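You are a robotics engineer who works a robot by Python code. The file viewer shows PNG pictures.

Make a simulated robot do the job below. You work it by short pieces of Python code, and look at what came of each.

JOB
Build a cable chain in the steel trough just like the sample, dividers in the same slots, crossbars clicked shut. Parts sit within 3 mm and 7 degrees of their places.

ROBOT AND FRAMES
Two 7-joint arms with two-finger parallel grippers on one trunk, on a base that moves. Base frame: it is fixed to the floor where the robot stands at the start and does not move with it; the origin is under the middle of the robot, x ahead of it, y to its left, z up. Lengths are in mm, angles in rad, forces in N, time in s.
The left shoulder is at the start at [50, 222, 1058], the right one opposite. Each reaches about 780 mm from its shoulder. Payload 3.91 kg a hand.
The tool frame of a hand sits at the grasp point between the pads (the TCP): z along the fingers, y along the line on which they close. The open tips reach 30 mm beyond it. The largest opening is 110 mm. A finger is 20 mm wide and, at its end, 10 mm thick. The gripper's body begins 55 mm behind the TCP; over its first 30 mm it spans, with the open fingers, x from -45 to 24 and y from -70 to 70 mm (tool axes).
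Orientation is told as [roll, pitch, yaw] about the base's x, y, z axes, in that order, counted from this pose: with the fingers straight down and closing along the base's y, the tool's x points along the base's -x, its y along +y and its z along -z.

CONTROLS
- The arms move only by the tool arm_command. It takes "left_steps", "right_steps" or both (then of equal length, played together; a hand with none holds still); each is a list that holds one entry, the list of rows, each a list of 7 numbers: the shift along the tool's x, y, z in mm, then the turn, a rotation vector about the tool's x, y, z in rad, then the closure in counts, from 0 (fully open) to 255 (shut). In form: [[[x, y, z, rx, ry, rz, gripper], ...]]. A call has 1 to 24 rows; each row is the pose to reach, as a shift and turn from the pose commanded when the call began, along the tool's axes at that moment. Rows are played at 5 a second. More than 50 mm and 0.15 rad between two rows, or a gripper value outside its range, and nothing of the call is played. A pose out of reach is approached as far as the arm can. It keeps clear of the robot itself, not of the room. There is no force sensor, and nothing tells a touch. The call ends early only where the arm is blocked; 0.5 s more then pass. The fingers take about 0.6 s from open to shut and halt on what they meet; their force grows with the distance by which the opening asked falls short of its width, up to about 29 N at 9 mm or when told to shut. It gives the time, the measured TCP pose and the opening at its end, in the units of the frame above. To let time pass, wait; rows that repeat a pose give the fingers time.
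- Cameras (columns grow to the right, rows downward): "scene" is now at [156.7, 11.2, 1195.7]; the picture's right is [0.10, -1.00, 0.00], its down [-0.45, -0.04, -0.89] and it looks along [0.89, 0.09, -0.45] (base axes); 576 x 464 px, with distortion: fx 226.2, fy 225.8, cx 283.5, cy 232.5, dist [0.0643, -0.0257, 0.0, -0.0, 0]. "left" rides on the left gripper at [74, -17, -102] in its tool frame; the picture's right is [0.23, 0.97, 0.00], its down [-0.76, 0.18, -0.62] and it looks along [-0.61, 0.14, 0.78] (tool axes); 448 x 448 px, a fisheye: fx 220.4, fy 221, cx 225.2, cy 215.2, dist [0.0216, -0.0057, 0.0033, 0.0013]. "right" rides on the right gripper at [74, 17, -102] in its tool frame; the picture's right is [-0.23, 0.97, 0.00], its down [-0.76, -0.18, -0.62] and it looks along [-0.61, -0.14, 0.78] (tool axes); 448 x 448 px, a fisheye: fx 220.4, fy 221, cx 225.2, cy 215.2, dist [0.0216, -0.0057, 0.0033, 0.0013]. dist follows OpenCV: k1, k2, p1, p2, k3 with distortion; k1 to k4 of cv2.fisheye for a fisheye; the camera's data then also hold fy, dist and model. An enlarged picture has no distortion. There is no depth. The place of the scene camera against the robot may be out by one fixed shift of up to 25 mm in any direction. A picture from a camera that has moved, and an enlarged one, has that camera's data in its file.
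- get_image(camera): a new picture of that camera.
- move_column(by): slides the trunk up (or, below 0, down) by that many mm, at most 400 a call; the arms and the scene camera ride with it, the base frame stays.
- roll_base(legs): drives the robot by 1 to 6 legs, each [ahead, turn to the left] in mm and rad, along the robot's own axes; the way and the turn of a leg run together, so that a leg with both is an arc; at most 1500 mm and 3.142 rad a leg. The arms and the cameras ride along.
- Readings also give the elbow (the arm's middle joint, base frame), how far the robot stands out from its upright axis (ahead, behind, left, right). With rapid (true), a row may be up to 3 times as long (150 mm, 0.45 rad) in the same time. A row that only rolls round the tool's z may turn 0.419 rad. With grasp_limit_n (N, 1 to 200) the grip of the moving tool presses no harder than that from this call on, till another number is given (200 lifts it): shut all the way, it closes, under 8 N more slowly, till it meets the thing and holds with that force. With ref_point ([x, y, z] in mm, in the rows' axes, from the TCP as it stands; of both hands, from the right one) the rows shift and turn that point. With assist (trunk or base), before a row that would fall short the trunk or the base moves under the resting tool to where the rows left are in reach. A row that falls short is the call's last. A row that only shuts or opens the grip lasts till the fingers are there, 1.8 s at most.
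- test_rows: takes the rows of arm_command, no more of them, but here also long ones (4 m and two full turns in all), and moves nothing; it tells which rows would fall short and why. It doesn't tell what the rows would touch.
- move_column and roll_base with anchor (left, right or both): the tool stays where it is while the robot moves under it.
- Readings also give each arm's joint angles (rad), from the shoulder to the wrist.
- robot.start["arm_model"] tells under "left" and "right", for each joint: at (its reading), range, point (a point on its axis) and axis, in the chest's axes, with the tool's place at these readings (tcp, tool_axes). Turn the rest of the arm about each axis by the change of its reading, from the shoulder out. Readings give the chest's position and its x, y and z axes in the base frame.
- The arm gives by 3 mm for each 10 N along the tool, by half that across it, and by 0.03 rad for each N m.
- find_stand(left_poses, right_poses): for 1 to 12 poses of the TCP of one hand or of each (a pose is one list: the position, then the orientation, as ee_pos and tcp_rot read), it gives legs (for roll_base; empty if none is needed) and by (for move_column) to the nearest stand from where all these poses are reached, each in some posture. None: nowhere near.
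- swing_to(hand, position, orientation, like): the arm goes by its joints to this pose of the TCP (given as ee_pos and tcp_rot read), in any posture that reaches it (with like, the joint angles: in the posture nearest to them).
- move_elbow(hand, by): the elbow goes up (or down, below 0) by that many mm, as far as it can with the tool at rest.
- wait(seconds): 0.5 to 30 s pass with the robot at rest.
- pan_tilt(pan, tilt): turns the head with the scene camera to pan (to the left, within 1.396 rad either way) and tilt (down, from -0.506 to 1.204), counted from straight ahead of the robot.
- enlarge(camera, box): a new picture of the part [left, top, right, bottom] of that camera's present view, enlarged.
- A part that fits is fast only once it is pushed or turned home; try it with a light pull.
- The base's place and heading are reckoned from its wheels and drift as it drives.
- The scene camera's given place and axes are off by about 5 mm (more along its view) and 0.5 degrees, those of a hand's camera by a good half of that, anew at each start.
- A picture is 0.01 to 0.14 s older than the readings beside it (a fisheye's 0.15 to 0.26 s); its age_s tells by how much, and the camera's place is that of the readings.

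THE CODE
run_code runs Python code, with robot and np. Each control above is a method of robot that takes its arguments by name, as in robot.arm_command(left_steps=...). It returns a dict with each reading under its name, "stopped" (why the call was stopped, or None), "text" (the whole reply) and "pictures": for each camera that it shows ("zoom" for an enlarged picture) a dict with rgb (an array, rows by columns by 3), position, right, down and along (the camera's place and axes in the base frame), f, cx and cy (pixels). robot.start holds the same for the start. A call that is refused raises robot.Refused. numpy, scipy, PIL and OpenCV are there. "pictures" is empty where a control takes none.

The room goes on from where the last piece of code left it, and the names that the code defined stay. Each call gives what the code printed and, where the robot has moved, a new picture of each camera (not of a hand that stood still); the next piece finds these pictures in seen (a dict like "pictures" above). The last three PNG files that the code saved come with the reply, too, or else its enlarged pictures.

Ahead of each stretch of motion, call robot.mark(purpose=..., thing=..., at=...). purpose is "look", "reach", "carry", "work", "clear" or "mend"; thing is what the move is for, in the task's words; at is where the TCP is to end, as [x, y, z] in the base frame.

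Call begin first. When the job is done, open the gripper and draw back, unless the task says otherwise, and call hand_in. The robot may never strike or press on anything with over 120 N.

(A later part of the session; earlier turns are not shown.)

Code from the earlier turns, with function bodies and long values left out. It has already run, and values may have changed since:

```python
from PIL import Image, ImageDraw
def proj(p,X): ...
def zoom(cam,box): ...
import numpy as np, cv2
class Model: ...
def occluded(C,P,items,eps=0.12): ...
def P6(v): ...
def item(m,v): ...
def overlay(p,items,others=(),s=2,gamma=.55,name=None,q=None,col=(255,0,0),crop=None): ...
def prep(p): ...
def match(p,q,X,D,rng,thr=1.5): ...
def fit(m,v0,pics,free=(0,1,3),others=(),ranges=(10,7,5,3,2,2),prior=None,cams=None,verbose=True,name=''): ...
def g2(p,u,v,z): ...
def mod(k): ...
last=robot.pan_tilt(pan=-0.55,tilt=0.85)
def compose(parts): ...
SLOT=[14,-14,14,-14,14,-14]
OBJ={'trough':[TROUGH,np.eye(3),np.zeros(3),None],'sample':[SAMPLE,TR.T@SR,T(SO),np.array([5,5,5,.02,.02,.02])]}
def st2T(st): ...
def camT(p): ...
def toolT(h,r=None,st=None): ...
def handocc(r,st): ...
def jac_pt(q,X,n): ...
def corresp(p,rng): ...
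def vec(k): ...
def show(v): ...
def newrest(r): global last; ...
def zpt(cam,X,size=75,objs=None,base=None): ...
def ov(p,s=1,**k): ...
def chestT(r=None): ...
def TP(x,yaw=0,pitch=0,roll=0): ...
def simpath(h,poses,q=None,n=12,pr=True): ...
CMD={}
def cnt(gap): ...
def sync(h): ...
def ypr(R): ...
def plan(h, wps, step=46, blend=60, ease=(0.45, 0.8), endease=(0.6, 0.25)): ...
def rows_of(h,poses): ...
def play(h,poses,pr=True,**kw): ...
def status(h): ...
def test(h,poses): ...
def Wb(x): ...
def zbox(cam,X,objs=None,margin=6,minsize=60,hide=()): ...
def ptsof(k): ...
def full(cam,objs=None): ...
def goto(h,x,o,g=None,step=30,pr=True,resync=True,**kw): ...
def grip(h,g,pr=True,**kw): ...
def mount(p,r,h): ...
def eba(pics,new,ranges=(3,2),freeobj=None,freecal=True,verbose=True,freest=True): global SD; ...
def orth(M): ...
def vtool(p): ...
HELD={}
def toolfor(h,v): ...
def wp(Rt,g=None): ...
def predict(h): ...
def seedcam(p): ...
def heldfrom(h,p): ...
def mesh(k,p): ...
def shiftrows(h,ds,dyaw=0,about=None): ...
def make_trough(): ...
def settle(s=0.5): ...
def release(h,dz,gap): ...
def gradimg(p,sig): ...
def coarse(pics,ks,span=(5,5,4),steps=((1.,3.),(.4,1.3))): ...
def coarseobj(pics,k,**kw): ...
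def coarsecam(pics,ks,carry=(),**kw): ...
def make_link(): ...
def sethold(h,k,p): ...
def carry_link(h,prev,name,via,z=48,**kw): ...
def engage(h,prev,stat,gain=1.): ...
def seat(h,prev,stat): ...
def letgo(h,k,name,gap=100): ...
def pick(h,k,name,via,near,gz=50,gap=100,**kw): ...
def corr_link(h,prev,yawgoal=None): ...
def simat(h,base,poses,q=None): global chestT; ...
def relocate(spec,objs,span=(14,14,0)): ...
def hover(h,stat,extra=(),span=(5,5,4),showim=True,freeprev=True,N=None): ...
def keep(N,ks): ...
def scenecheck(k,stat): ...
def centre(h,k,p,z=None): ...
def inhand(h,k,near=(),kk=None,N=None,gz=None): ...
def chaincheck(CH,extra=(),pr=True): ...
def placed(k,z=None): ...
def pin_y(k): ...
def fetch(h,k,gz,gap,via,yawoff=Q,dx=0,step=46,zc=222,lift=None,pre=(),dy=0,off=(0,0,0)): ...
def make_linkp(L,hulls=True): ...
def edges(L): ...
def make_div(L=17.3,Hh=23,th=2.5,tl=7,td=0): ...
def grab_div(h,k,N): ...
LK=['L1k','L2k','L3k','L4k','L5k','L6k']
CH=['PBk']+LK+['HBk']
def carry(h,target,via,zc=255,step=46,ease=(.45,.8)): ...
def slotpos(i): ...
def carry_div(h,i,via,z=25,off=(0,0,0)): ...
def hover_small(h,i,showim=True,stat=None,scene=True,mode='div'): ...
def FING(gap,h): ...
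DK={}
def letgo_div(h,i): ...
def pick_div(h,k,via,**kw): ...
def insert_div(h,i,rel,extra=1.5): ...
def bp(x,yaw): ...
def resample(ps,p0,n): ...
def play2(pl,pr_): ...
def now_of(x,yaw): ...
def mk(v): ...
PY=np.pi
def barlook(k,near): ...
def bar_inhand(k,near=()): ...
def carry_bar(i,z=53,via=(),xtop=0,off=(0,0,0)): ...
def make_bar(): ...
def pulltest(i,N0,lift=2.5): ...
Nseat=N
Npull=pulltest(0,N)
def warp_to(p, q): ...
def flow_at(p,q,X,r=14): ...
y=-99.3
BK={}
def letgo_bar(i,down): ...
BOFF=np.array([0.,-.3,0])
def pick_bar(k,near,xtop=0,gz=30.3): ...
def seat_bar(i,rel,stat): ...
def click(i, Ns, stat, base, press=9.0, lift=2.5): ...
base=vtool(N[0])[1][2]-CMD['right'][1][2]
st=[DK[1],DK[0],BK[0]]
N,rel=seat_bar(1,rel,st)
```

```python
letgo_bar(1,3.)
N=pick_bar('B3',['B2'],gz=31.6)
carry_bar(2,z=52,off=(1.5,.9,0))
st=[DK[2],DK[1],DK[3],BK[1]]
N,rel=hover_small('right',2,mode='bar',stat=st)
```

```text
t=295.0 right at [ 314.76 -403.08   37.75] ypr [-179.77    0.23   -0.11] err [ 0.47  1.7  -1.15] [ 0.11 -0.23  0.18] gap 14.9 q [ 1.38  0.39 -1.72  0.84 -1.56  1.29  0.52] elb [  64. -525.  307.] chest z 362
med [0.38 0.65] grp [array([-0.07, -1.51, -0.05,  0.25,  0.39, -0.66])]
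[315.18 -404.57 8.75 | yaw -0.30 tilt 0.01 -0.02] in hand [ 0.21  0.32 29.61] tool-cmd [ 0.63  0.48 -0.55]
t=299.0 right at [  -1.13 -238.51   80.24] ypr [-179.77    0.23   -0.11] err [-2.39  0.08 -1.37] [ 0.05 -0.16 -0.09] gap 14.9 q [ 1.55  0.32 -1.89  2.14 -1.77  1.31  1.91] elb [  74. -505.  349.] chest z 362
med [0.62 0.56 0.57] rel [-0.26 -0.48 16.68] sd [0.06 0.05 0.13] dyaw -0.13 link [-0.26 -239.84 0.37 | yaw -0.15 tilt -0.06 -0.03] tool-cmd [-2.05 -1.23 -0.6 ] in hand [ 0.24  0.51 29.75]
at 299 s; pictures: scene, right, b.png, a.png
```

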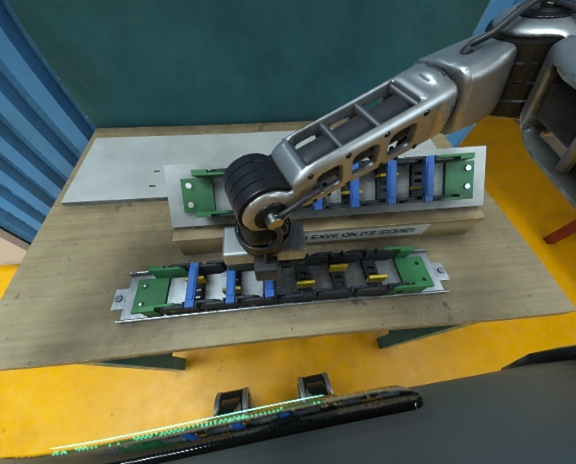

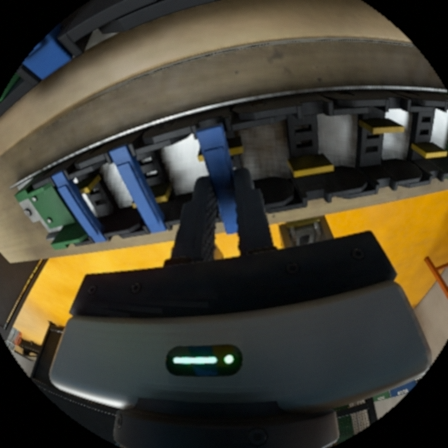

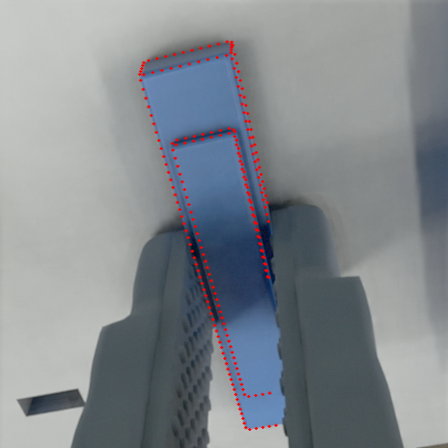

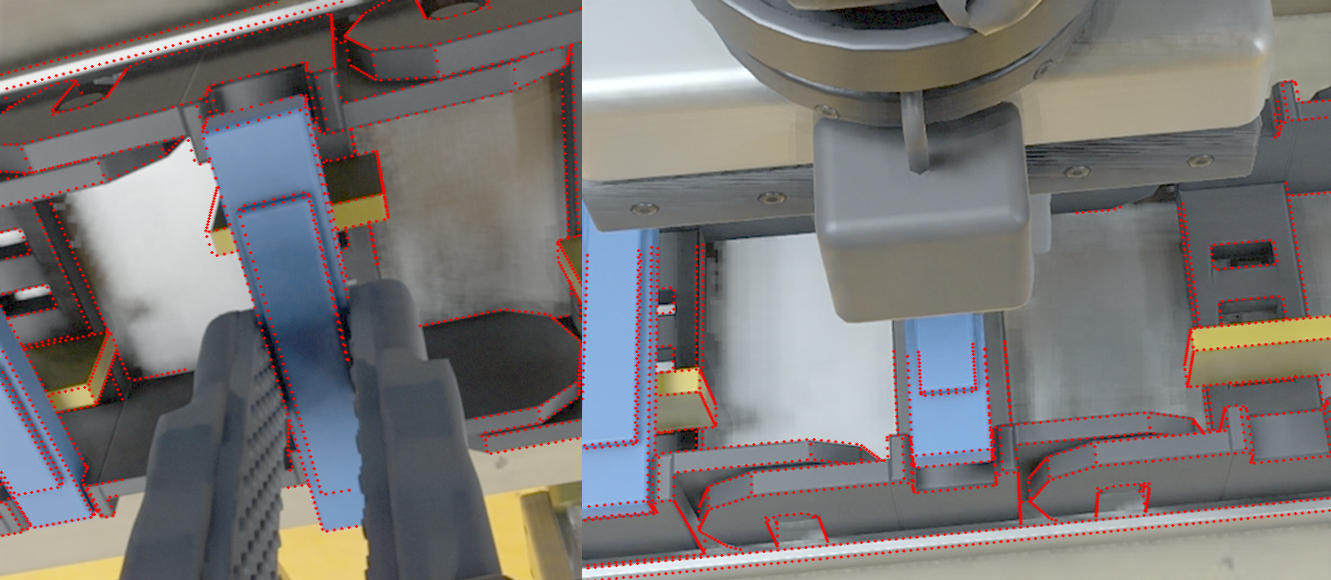

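```python
base=vtool(N[0])[1][2]-CMD['right'][1][2]
N,rel=seat_bar(2,rel,st);ok=False
if abs(rel[2])<1.2: ok,out=click(2,N,st,base);print(ok)
Rc,tc=chestT();S_=tc+Rc@[50,-222.2,0];print('shoulder',S_,[np.linalg.norm(np.array([x,y,z+190])-S_).round() for x,y,z in ((0,-310,175),(0,-380,175),(0,-450,175),(14,-450,140),(25,-450,175),(0,-450,82),(314,-567,39))])
```

```text
med [0.72 0.69 0.66] rel [ 0.09 -0.05 -0.02] sd [0.06 0.04 0.14] dyaw -0.00 link [-0.16 -239.64 0.45 | yaw -0.30 tilt -0.08 0.00] tool-cmd [-1.57 -1.38  2.98] in hand [-0.15  0.18 30.78]
deflection 3.6; moved against the hand: {'B3k': array([ 0.04, -0.02,  0.12]), 'L3k': array([ 0.01,  0.09, -0.03]), 'L2k': array([-0.17,  0.35, -3.39])}
True
shoulder [-219.19 -447.65  362.35] [np.float64(259.0), np.float64(229.0), np.float64(219.0), np.float64(235.0), np.float64(244.0), np.float64(237.0), np.float64(562.0)]
at 303 s; pictures: scene, right, a.png
```

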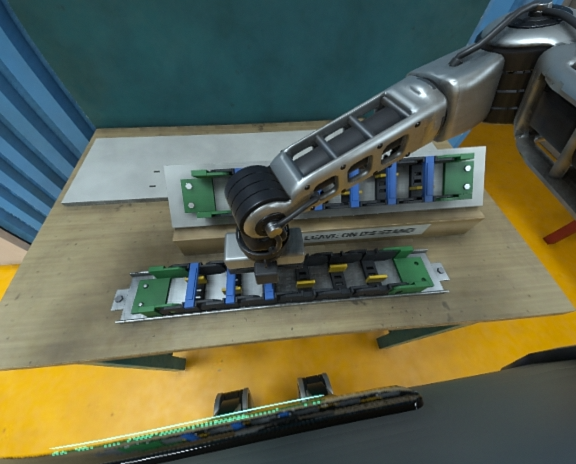

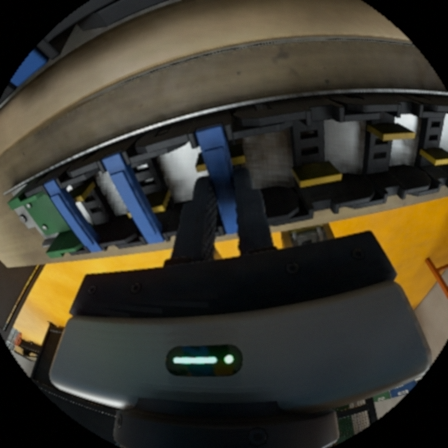

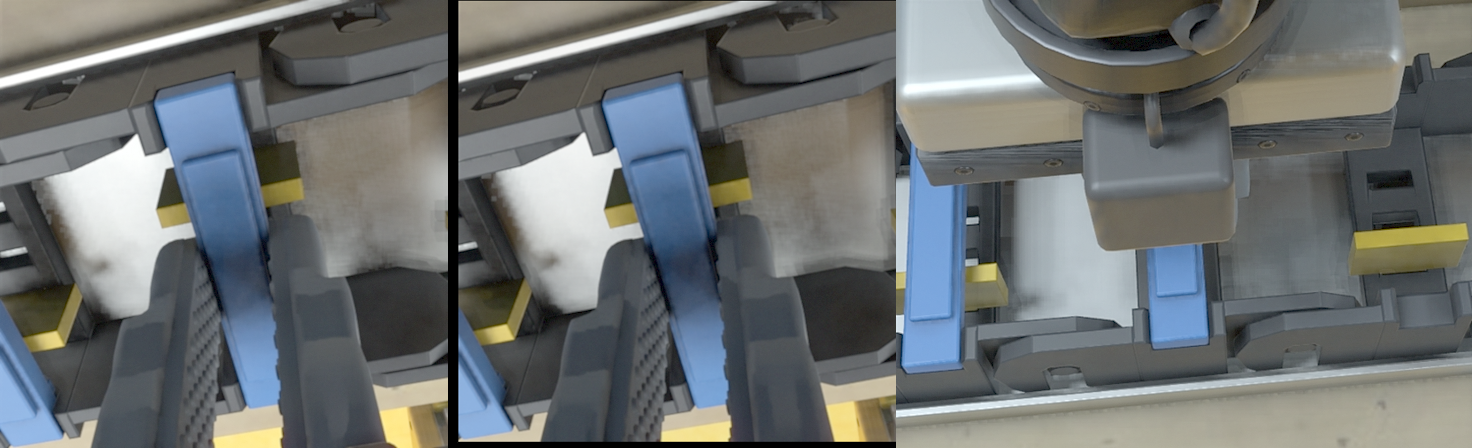

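```python
letgo_bar(2,3.7)
N=pick_bar('B2',['B1'],gz=31.6)
carry_bar(3,z=52,off=(1.8,1.2,0))
st=[DK[3],DK[2],DK[4],BK[2]]
N,rel=hover_small('right',3,mode='bar',stat=st)
```

```text
t=308.5 right at [ 312.61 -458.61   36.95] ypr [179.77   0.11   0.  ] err [-2.08  0.34 -1.95] [-0.   -0.11 -0.2 ] gap 15.1 q [ 1.37  0.49 -1.7   0.86 -1.56  1.28  0.44] elb [  55. -557.  307.] chest z 362
med [0.58 0.61] grp [array([ 1.08, -0.62,  0.51,  0.13,  0.43, -0.28])]
[314.54 -459.71 8.23 | yaw -0.02 tilt 0.02 -0.01] in hand [-0.24  0.42 28.68] tool-cmd [ 0.02 -0.38 -1.99]
t=312.5 right at [  -0.17 -307.77   78.65] ypr [179.77   0.11  -0.11] err [-1.48  0.82 -2.03] [ 0.07  0.02 -0.05] gap 15.1 q [ 1.54  0.59 -1.91  2.31 -1.84  1.32  1.82] elb [  49. -582.  343.] chest z 360
med [0.64 0.64 0.68] rel [-0.7  -0.64 16.7 ] sd [0.06 0.05 0.13] dyaw -0.22 link [-0.36 -309.98 0.51 | yaw 0.04 tilt 0.01 -0.01] tool-cmd [-2.25 -1.59 -0.61] in hand [-0.19  0.47 28.66]
at 313 s; pictures: scene, right, b.png, a.png
```

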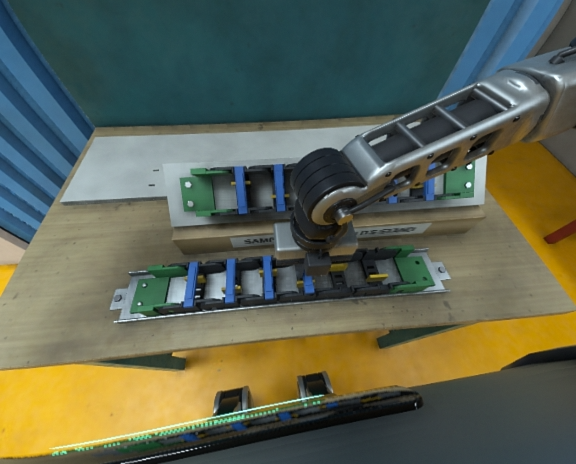

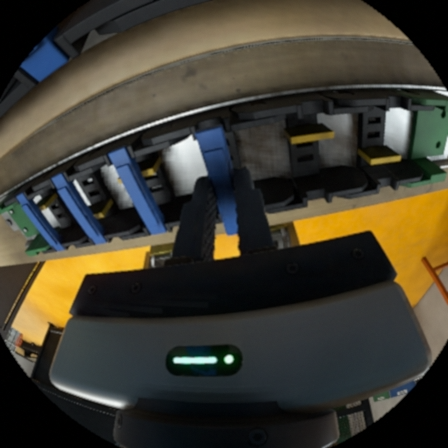

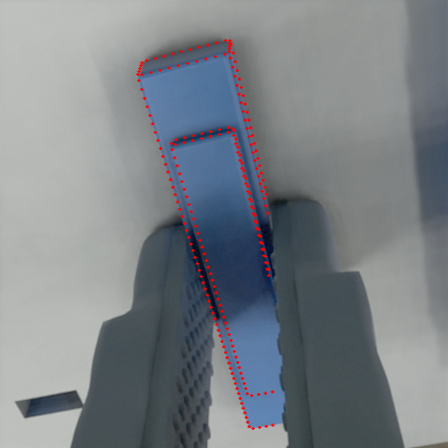

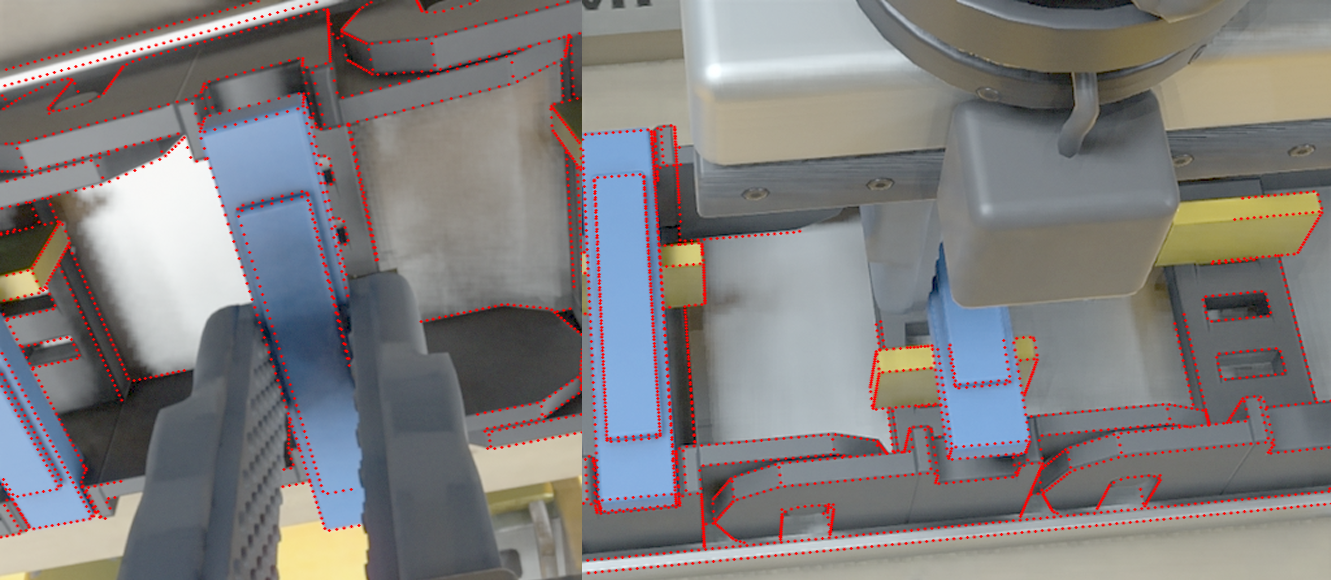

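```python
base=vtool(N[0])[1][2]-CMD['right'][1][2]
N,rel=seat_bar(3,rel,st);ok=False
if abs(rel[2])<1.2: ok,out=click(3,N,st,base);print(ok)
```

```text
med [0.65 0.61 0.72] rel [-0.05 -0.12  0.  ] sd [0.06 0.04 0.12] dyaw 0.15 link [-0.19 -309.79 0.55 | yaw -0.13 tilt -0.02 -0.03] tool-cmd [-1.88 -1.42  2.09] in hand [-0.28  0.44 28.81]
deflection 2.7; moved against the hand: {'B2k': array([-0.09,  0.03, -0.31]), 'L4k': array([ 0.11, -0.03,  0.15]), 'L3k': array([ 0.09,  0.2 , -2.25])}
True
at 317 s; pictures: scene, right, a.png
```

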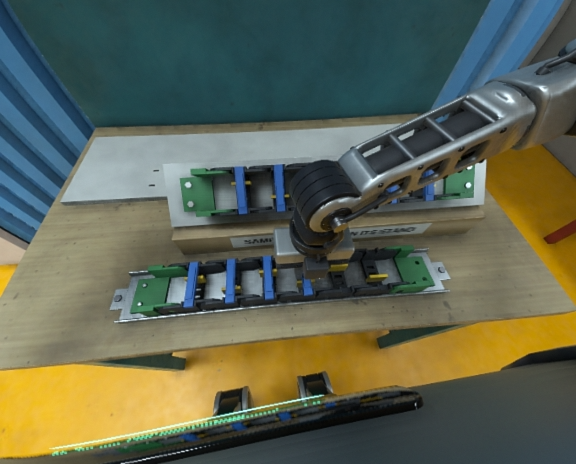

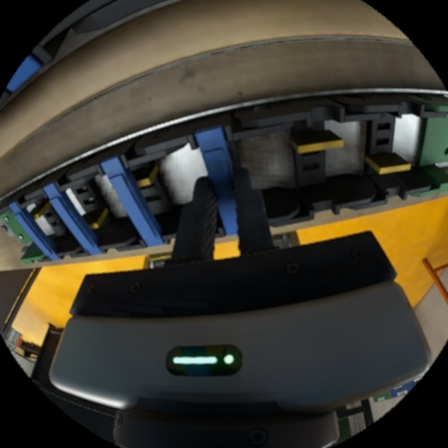

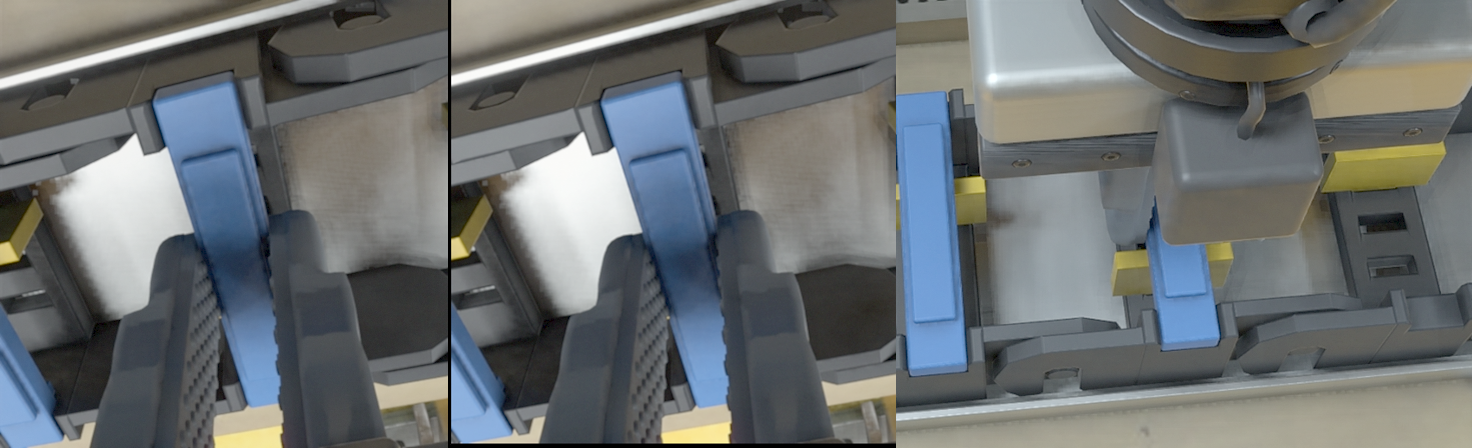

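```python
def carry_bar(i,z=53,via=(),xtop=0,off=(0,0,0)):
    h='right';_,Rl,tl,_=OBJ[LK[i]];yaw=vec(LK[i])[3];R,t=CMD[h];tgt=np.array([tl[0],tl[1],z])+off
    Rg,tg=toolfor(h,[*tgt,yaw,0,0]);o=ypr(Rg)
    w=[([t[0],t[1],235],ypr(R))]+list(via)+[([tg[0]+xtop,tg[1],228],o)]+([([tg[0]+xtop*.7,tg[1],140],o)] if xtop else [])+[wp((Rg,tg))]
    ps=plan(h,w,blend=[50]+[200]*len(via)+[50]+([30] if xtop else []),ease=(.2,.5,.85),endease=(.7,.4,.12))
    r=robot.test_rows(right_steps=[rows_of(h,ps+[(Rg,tg+[0,0,-27],255)])]);print(r['text']);assert 'every row' in r['text']
    robot.mark(purpose='carry',thing='a blue crossbar, to link %d'%(i+1),at=Wb(toolfor(h,[tl[0],tl[1],34.2,yaw,0,0])[1]))
    play(h,ps);settle()
letgo_bar(3,3.)
N=pick_bar('B1',['B0'],gz=32.2)
carry_bar(4,z=52,off=(2.2,1.5,0),xtop=16)
st=[DK[4],DK[3],DK[5],BK[3]]
N,rel=hover_small('right',4,mode='bar',stat=st)
```

```text
t=322.0 right at [ 312.76 -512.35   37.66] ypr [-179.71    0.17   -0.28] err [-1.77  0.84 -1.84] [ 0.28 -0.17  0.14] gap 14.8 q [ 1.39  0.58 -1.74  0.83 -1.5   1.27  0.3 ] elb [  45. -581.  314.] chest z 362
med [0.42 0.53] grp [array([ 0.3 , -0.62,  0.72, -0.01,  0.54, -0.67])]
[315.15 -514.45 8.71 | yaw 0.05 tilt 0.02 -0.01] in hand [ 0.75  0.64 28.55] tool-cmd [-0.18 -0.73 -2.24]
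every row is in reach
t=326.1 right at [  -2.09 -378.17   79.05] ypr [-179.37    0.17   -0.46] err [-3.19  0.37 -1.5 ] [ 0.25 -0.09 -0.02] gap 14.8 q [ 1.49  0.9  -1.93  2.41 -1.93  1.32  1.6 ] elb [  -7. -657.  345.] chest z 367
med [0.66 0.59 0.68] rel [-0.87 -0.2  15.72] sd [0.06 0.05 0.12] dyaw 0.61 link [-0.25 -380.16 0.48 | yaw 0.08 tilt -0.01 0.00] tool-cmd [-2.68 -1.81 -0.49] in hand [ 0.41  0.35 29.66]
at 327 s; pictures: scene, right, b.png, a.png
```

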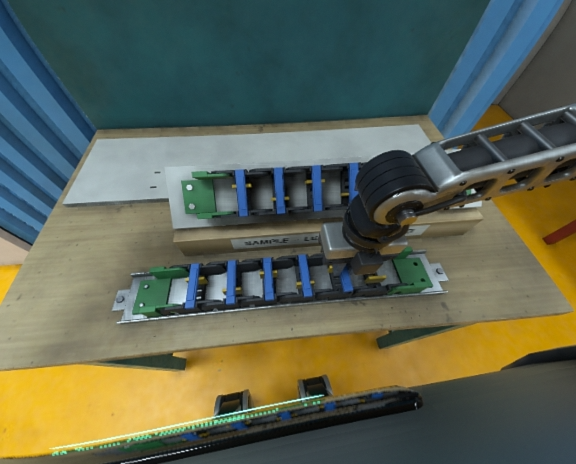

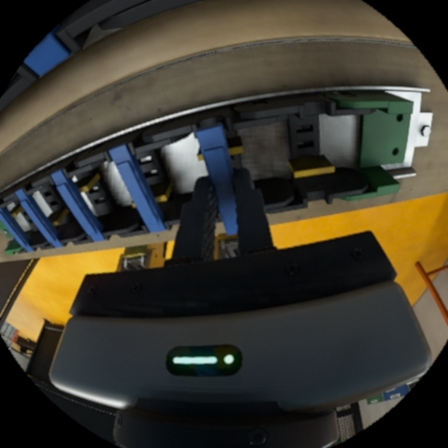

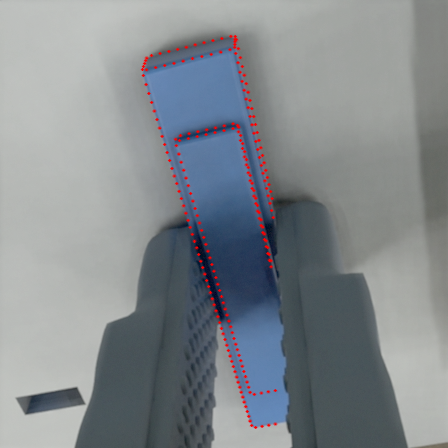

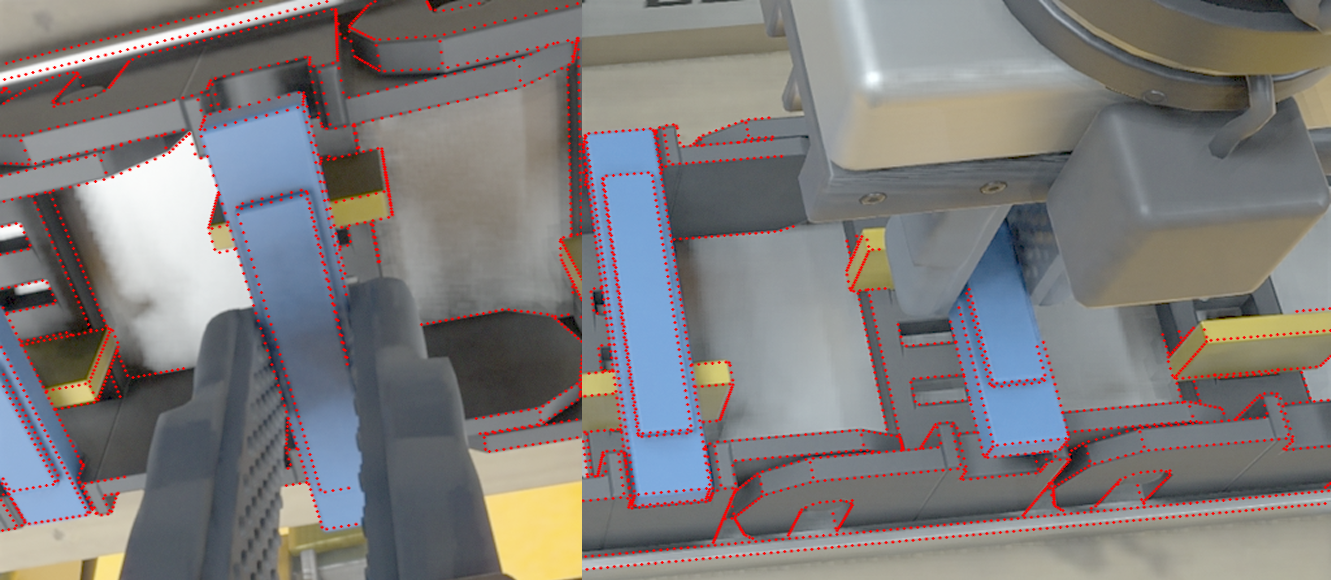

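```python
def seat_bar(i,rel,stat):
    k=HELD['right'][0];dy=-((vec(k)[3]-vec(LK[i])[3]+np.pi/2)%np.pi-np.pi/2);dy=dy*.8 if abs(dy)>np.radians(.3) else 0
    d=-rel*[.85,.9,0];n=rel[2]+2.5
    play('right',shiftrows('right',[d+[0,0,-n*f] for f in (.06,.25,.5,.72,.9,1)],dy),pr=False);settle()
    return hover_small('right',i,mode='bar',stat=stat,showim=False)
base=vtool(N[0])[1][2]-CMD['right'][1][2]
N,rel=seat_bar(4,rel,st);ok=False
if abs(rel[2])<1.2: ok,out=click(4,N,st,base);print(ok)
```

```text
med [0.68 0.59 0.74] rel [ 0.08 -0.07 -0.19] sd [0.06 0.04 0.12] dyaw 0.10 link [-0.07 -380.23 0.51 | yaw 0.18 tilt 0.02 -0.01] tool-cmd [-2.27 -1.96  1.84] in hand [ 0.39  0.21 29.64]
deflection 2.3; moved against the hand: {'B1k': array([ 0.01,  0.  , -0.06]), 'L5k': array([ 0.16, -0.09,  0.09]), 'L4k': array([-0.45, -0.03, -2.75])}
True
at 330 s; pictures: scene, right, a.png
```

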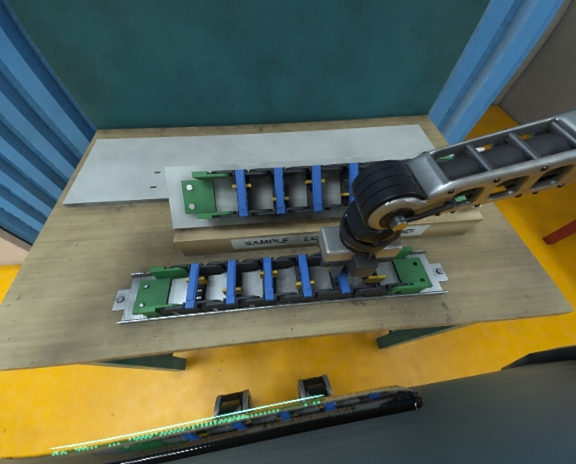

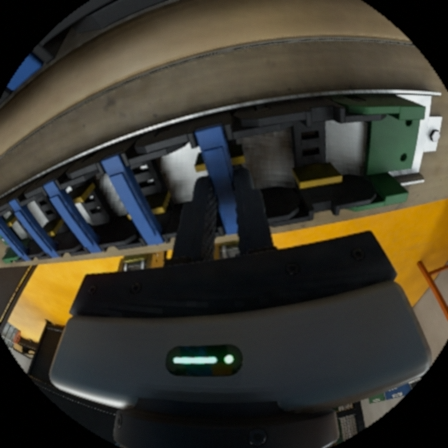

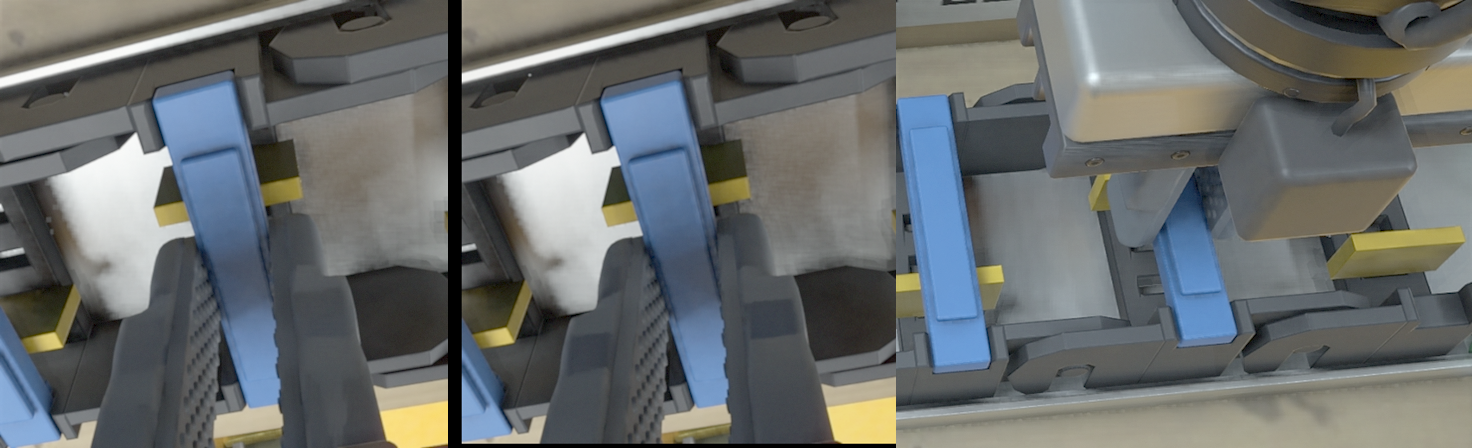

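```python
letgo_bar(4,3.1);BOFF=np.array([0.4,.6,0])
N=pick_bar('B0',[],xtop=18,gz=32.8)
carry_bar(5,z=52,off=(2.8,1.9,0),xtop=28)
st=[DK[5],DK[4],BK[4]]
N,rel=hover_small('right',5,mode='bar',stat=st)
```

```text
t=335.4 right at [ 312.26 -565.67   38.36] ypr [-179.71    0.17   -0.05] err [-2.67  0.78 -1.74] [ 0.06 -0.17  0.11] gap 15.2 q [ 1.37  0.63 -1.72  0.73 -1.48  1.27  0.16] elb [  38. -593.  309.] chest z 363
med [0.51] grp [array([-0.01, -0.13,  0.18,  0.06,  0.11,  0.03])]
[313.39 -568.62 9.52 | yaw 0.02 tilt 0.01 0.00] in hand [ 0.56  0.18 29.12] tool-cmd [-2.21 -2.07 -1.46]
every row is in reach
t=339.1 right at [   0.77 -447.31   79.15] ypr [-179.71    0.34   -0.23] err [-1.46  1.18 -1.96] [ 0.09 -0.15  0.07] gap 15.2 q [ 1.46  1.22 -1.91  2.44 -1.95  1.31  1.33] elb [ -85. -713.  346.] chest z 368
med [0.62 0.59 0.58] rel [ 1.51 -0.13 16.63] sd [0.06 0.05 0.11] dyaw 0.23 link [-0.18 -450.42 0.34 | yaw 0.07 tilt 0.01 -0.01] tool-cmd [-1.45 -1.8  -0.58] in hand [ 0.43  0.49 29.37]
at 340 s; pictures: scene, right, b.png, a.png
```

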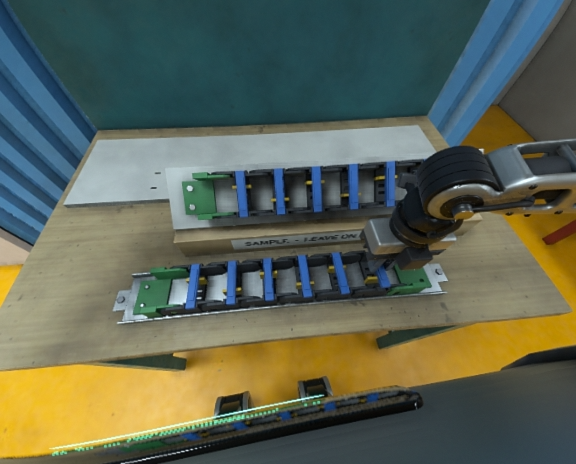

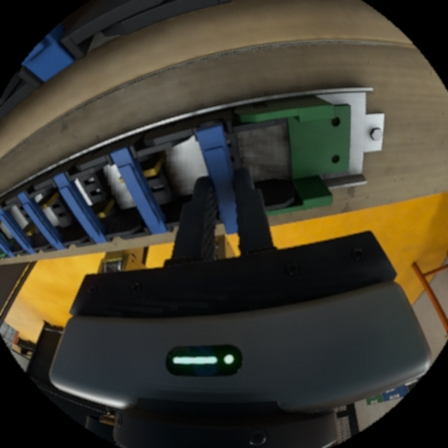

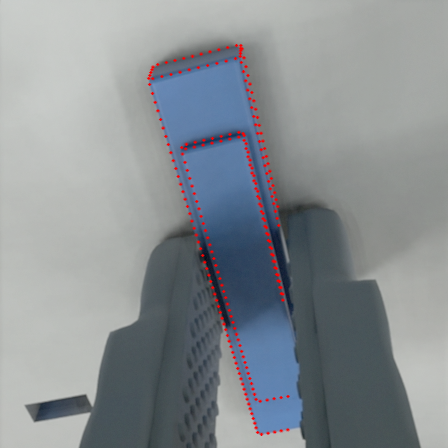

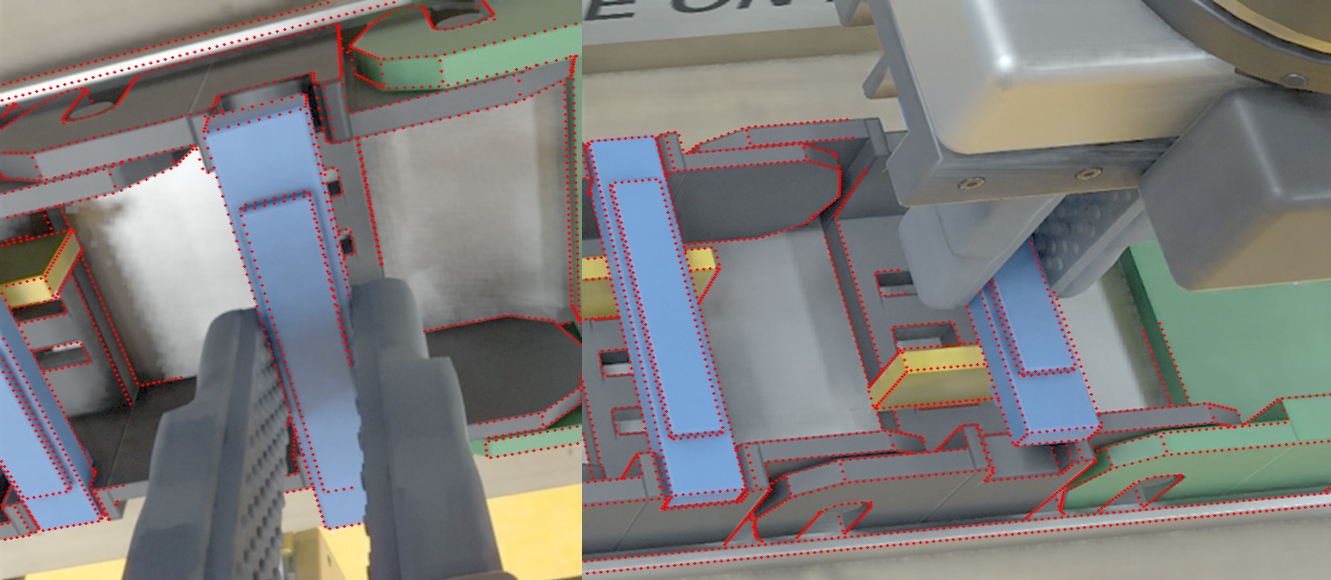

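```python
base=vtool(N[0])[1][2]-CMD['right'][1][2]
N,rel=seat_bar(5,rel,st);ok=False
if abs(rel[2])<1.2: ok,out=click(5,N,st,base);print(ok)
```

```text
med [0.65 0.54 0.53] rel [-0.02 -0.03 -0.15] sd [0.06 0.05 0.11] dyaw 0.16 link [0.09 -450.36 0.35 | yaw 0.13 tilt 0.04 -0.02] tool-cmd [-1.34 -1.88  1.88] in hand [ 0.35  0.26 29.47]
deflection 2.5; moved against the hand: {'B0k': array([ 0.02, -0.01,  0.11]), 'L6k': array([-0.02, -0.07,  0.03]), 'L5k': array([ 0.09, -0.04, -2.46])}
True
at 344 s; pictures: scene, right, a.png
```

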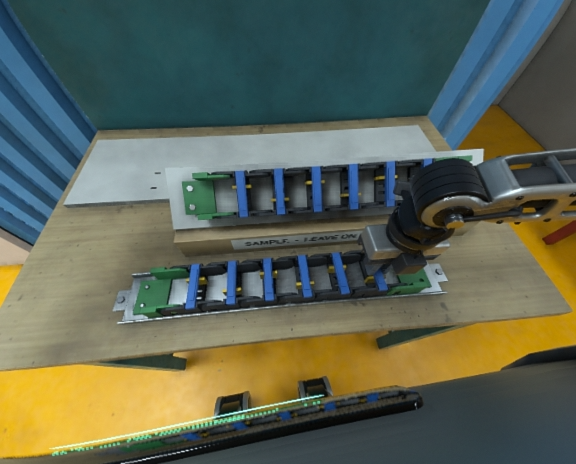

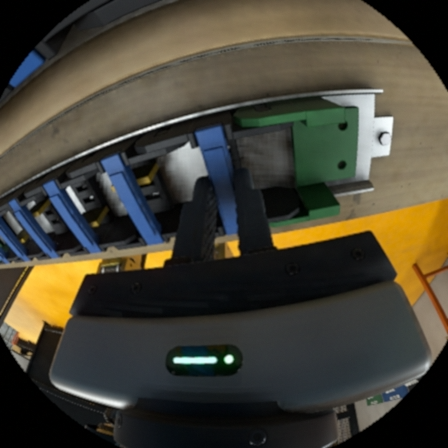

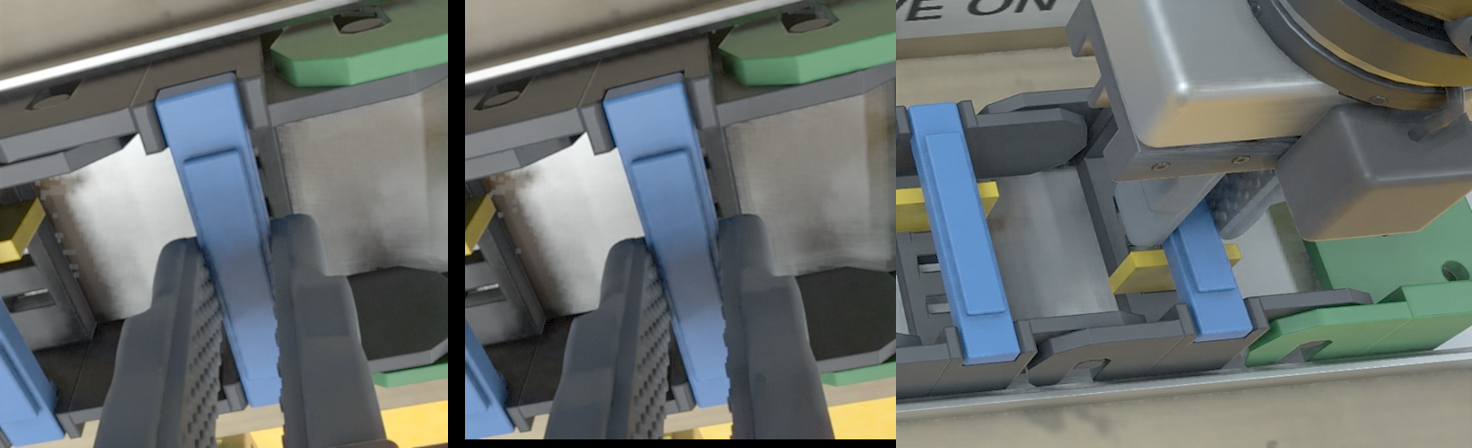

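```python
letgo_bar(5,3.)
R,t=CMD['right'];end=[70,-600,280]
pr_=plan('right',[([t[0]+18,t[1],140],ypr(R)),([t[0]+30,t[1]-20,215],ypr(R),cnt(70)),(end,np.pi,0)],blend=[30,60])
print(robot.test_rows(right_steps=[rows_of('right',pr_)])['text'])
Rl,tl=CMD['left'];robot.mark(purpose='clear',thing='the finished cable chain',at=Wb(end))
play2([(Rl,tl,0)],pr_);settle();status('right')
DKs=[DK[i] for i in range(6)];BKs=[BK[i] for i in range(6)];ALLC=CH+DKs+BKs
for i in range(6):
    _,Rl,tl,_=OBJ[LK[i]];OBJ[DK[i]][1:3]=Rl.copy(),slotpos(i);OBJ[BK[i]][1:3]=Rl.copy(),tl+[0,0,34.1]
for k in ALLC: OBJ[k][3]=np.array([2,2,2,.03,.03,.03])
F=[zpt('scene',[0,y,20],70) for y in (-10,-110,-210,-310,-410,-510,-580)]
for p in F: p['objs']=ALLC+['trough']
Fs=[zpt('scene',[170,y,130],75) for y in (-150,-400,-600)]
for p in Fs: p['objs']=['sample']
Fr=[zpt('right',[0,y,20],75) for y in (-560,-450,-330,-200)]
for p in Fr: p['objs']=ALLC+['trough']
Fl=[zpt('left',[0,y,20],60) for y in (0,)]
for p in Fl: p['objs']=ALLC+['trough']
allp=F+Fs+Fr+Fl
eba(allp,allp,ranges=(5,3,2),freeobj=ALLC,freecal=False,freest=False)
nom={'PBk':[0,-29.7,0],'HBk':[0,-519.7,0]}
for i in range(6): y=-99.7-70*i;nom[LK[i]]=[0,y,0];nom[DK[i]]=[SLOT[i],y,10];nom[BK[i]]=[0,y,34.2]
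for k in ALLC: v=vec(k);print(k,'off',(v[:3]-nom[k]).round(1),'deg',((np.degrees(v[3:])+90)%180-90).round(1))
za=zoom('scene',[105,140,305,330]);zb=zoom('scene',[290,130,490,320])
Image.fromarray(np.hstack([za['rgb'],zb['rgb']])).save('a.png')
Image.fromarray(np.hstack([(255*(F[j]['rgb']/255.)**.65).astype(np.uint8) for j in (1,3,5)])).save('b.png')
```

```text
every row is in reach
t=347.0 right at [  68.88 -599.81  277.36] ypr [-179.77    0.29    0.  ] err [-1.12  0.19 -2.64] [-0.   -0.29  0.23] gap 107.4 q [ 1.88  1.52 -1.52  2.05 -1.39  1.87  0.61] elb [-168. -743.  379.] chest z 366
med [0.47 0.4  0.49 0.48 0.44 0.47 0.64 0.7  0.59 0.73 0.57 0.59 0.48 0.4  0.41] grp [array([-0.24,  0.92,  0.05, -0.46, -0.03,  0.02]), array([ 0.76, -1.29,  0.63, -0.47, -0.49, -0.14]), array([-0.41,  0.32, -0.08,  0.7 ,  0.26, -0.58])]
PBk off [-0.1  0.9 -0.7] deg [-0.  -0.8  0.2]
L1k off [ 0.5  1.3 -0.6] deg [-0.  -0.1 -0.1]
L2k off [ 0.7  1.  -0.5] deg [-0.1 -0.   0. ]
L3k off [ 0.7  1.2 -0.6] deg [ 0.   0.1 -0.1]
L4k off [ 0.9  0.6 -0.6] deg [-0.1 -0.  -0.2]
L5k off [ 1.   0.5 -0.5] deg [-0.   0.3 -0.2]
L6k off [ 0.8  0.2 -0.4] deg [-0.2  0.2 -0.2]
HBk off [ 0.2  0.3 -0.4] deg [0.1 0.3 0.1]
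D0k off [ 0.6  1.3 -1.8] deg [-0.4 -0.9  0.3]
D2k off [ 0.9  1.3 -1.6] deg [-0.3 -0.7  0.1]
D4k off [ 0.5  0.9 -1.4] deg [ 0.2 -0.1  0.3]
D1k off [ 0.6  0.6 -1.3] deg [0.7 0.2 0.1]
D3k off [ 0.9  0.6 -1. ] deg [ 0.4 -0.3  0.1]
D5k off [ 0.4  0.5 -1.2] deg [0.7 0.6 0.2]
B5k off [ 0.3  1.4 -0.3] deg [-0.   0.  -0.4]
B4k off [ 0.6  1.2 -0.4] deg [-0.1  0.2 -0.4]
B3k off [ 0.4  1.  -0.4] deg [ 0.1  0.3 -0.3]
B2k off [ 0.5  0.8 -0.4] deg [ 0.   1.4 -0.1]
B1k off [ 0.9  0.5 -1.8] deg [ 0.4  5.3 -0.3]
B0k off [ 1.1  0.3 -1.1] deg [ 0.9  5.8 -1.4]
at 347 s; pictures: scene, right, left, a.png, b.png
```

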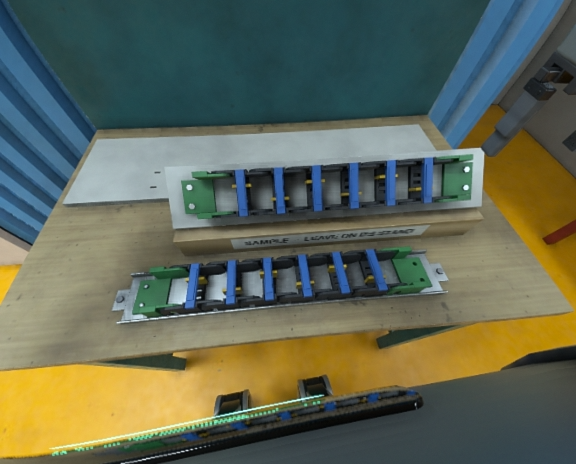

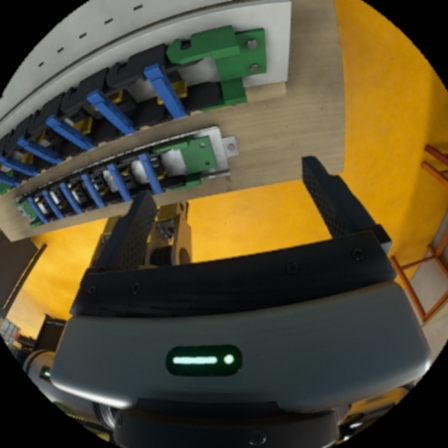

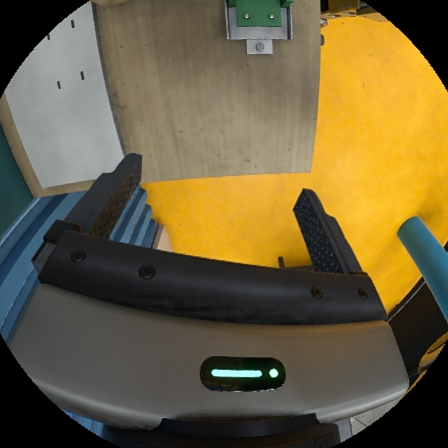

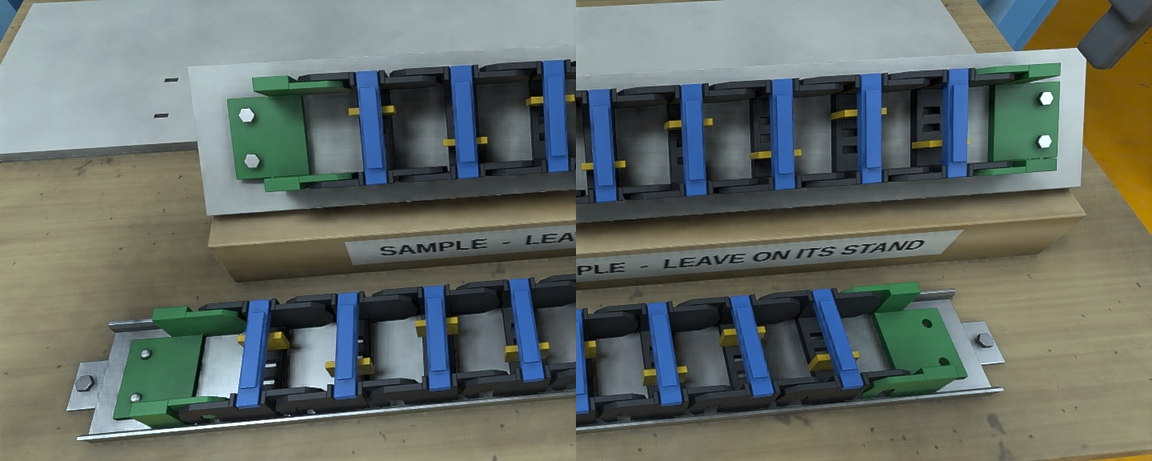

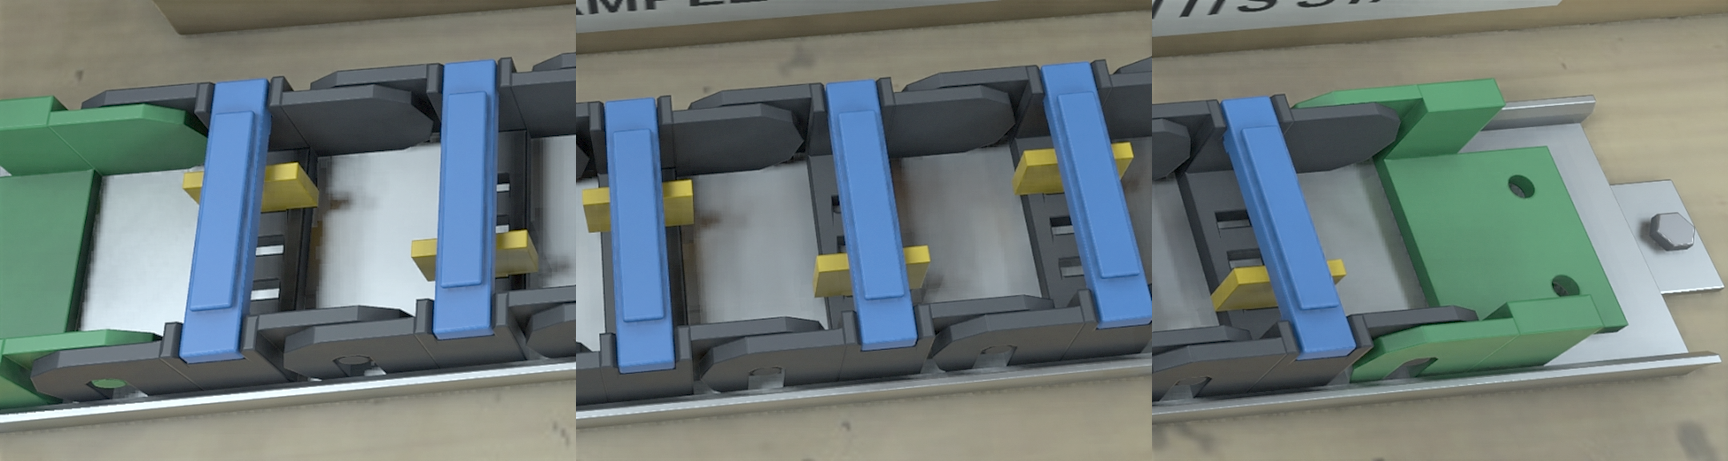

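```python
for i in (4,5):
    _,Rl,tl,_=OBJ[LK[i]];OBJ[BK[i]][1:3]=Rl.copy(),tl+[0,0,34.2]
ims=[]
for i in (4,5):
    c=OBJ[BK[i]][2]
    for cam,x in (('scene',-37),('right',37)):
        p=zbox(cam,[c+[x+a,b,z] for a in (-10,10) for b in (-16,16) for z in (-3,10)],ALLC,margin=2,minsize=20)
        ims.append(np.vstack([(255*(p['rgb'][:448,:448]/255.)**.6).astype(np.uint8),ov(p,1,gamma=.6)[:448,:448]]))
Image.fromarray(np.hstack(ims)).save('a.png')
```

```text
at 347 s; pictures: a.png
```

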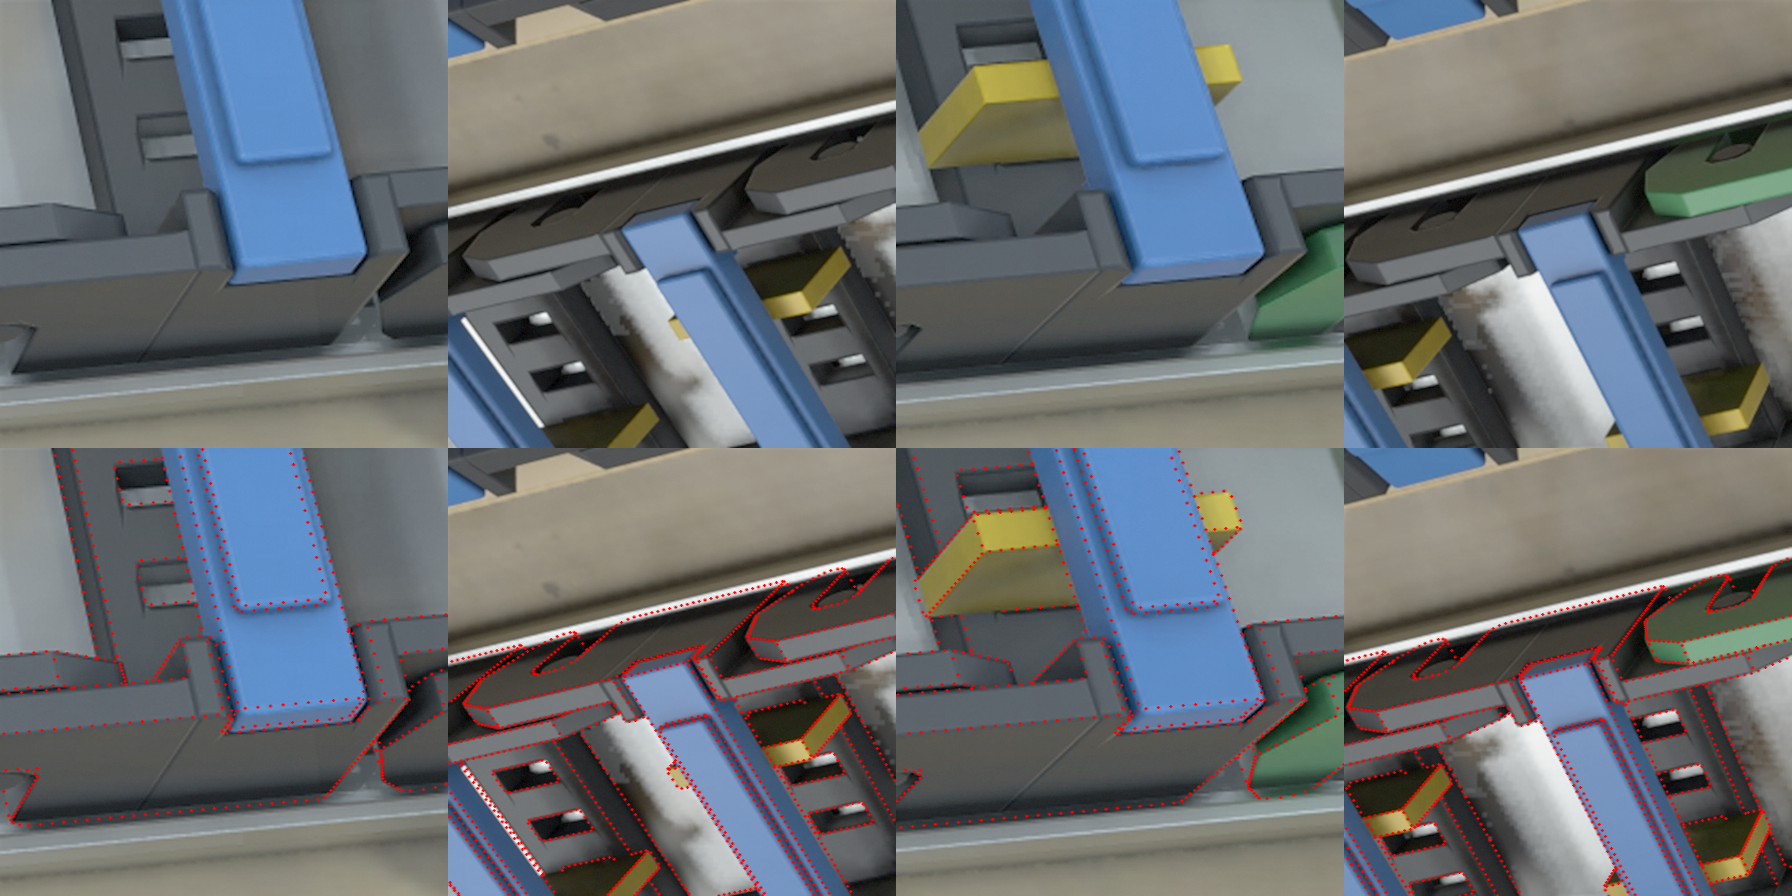

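Request:
hand_in()

```text
Handed in.
```

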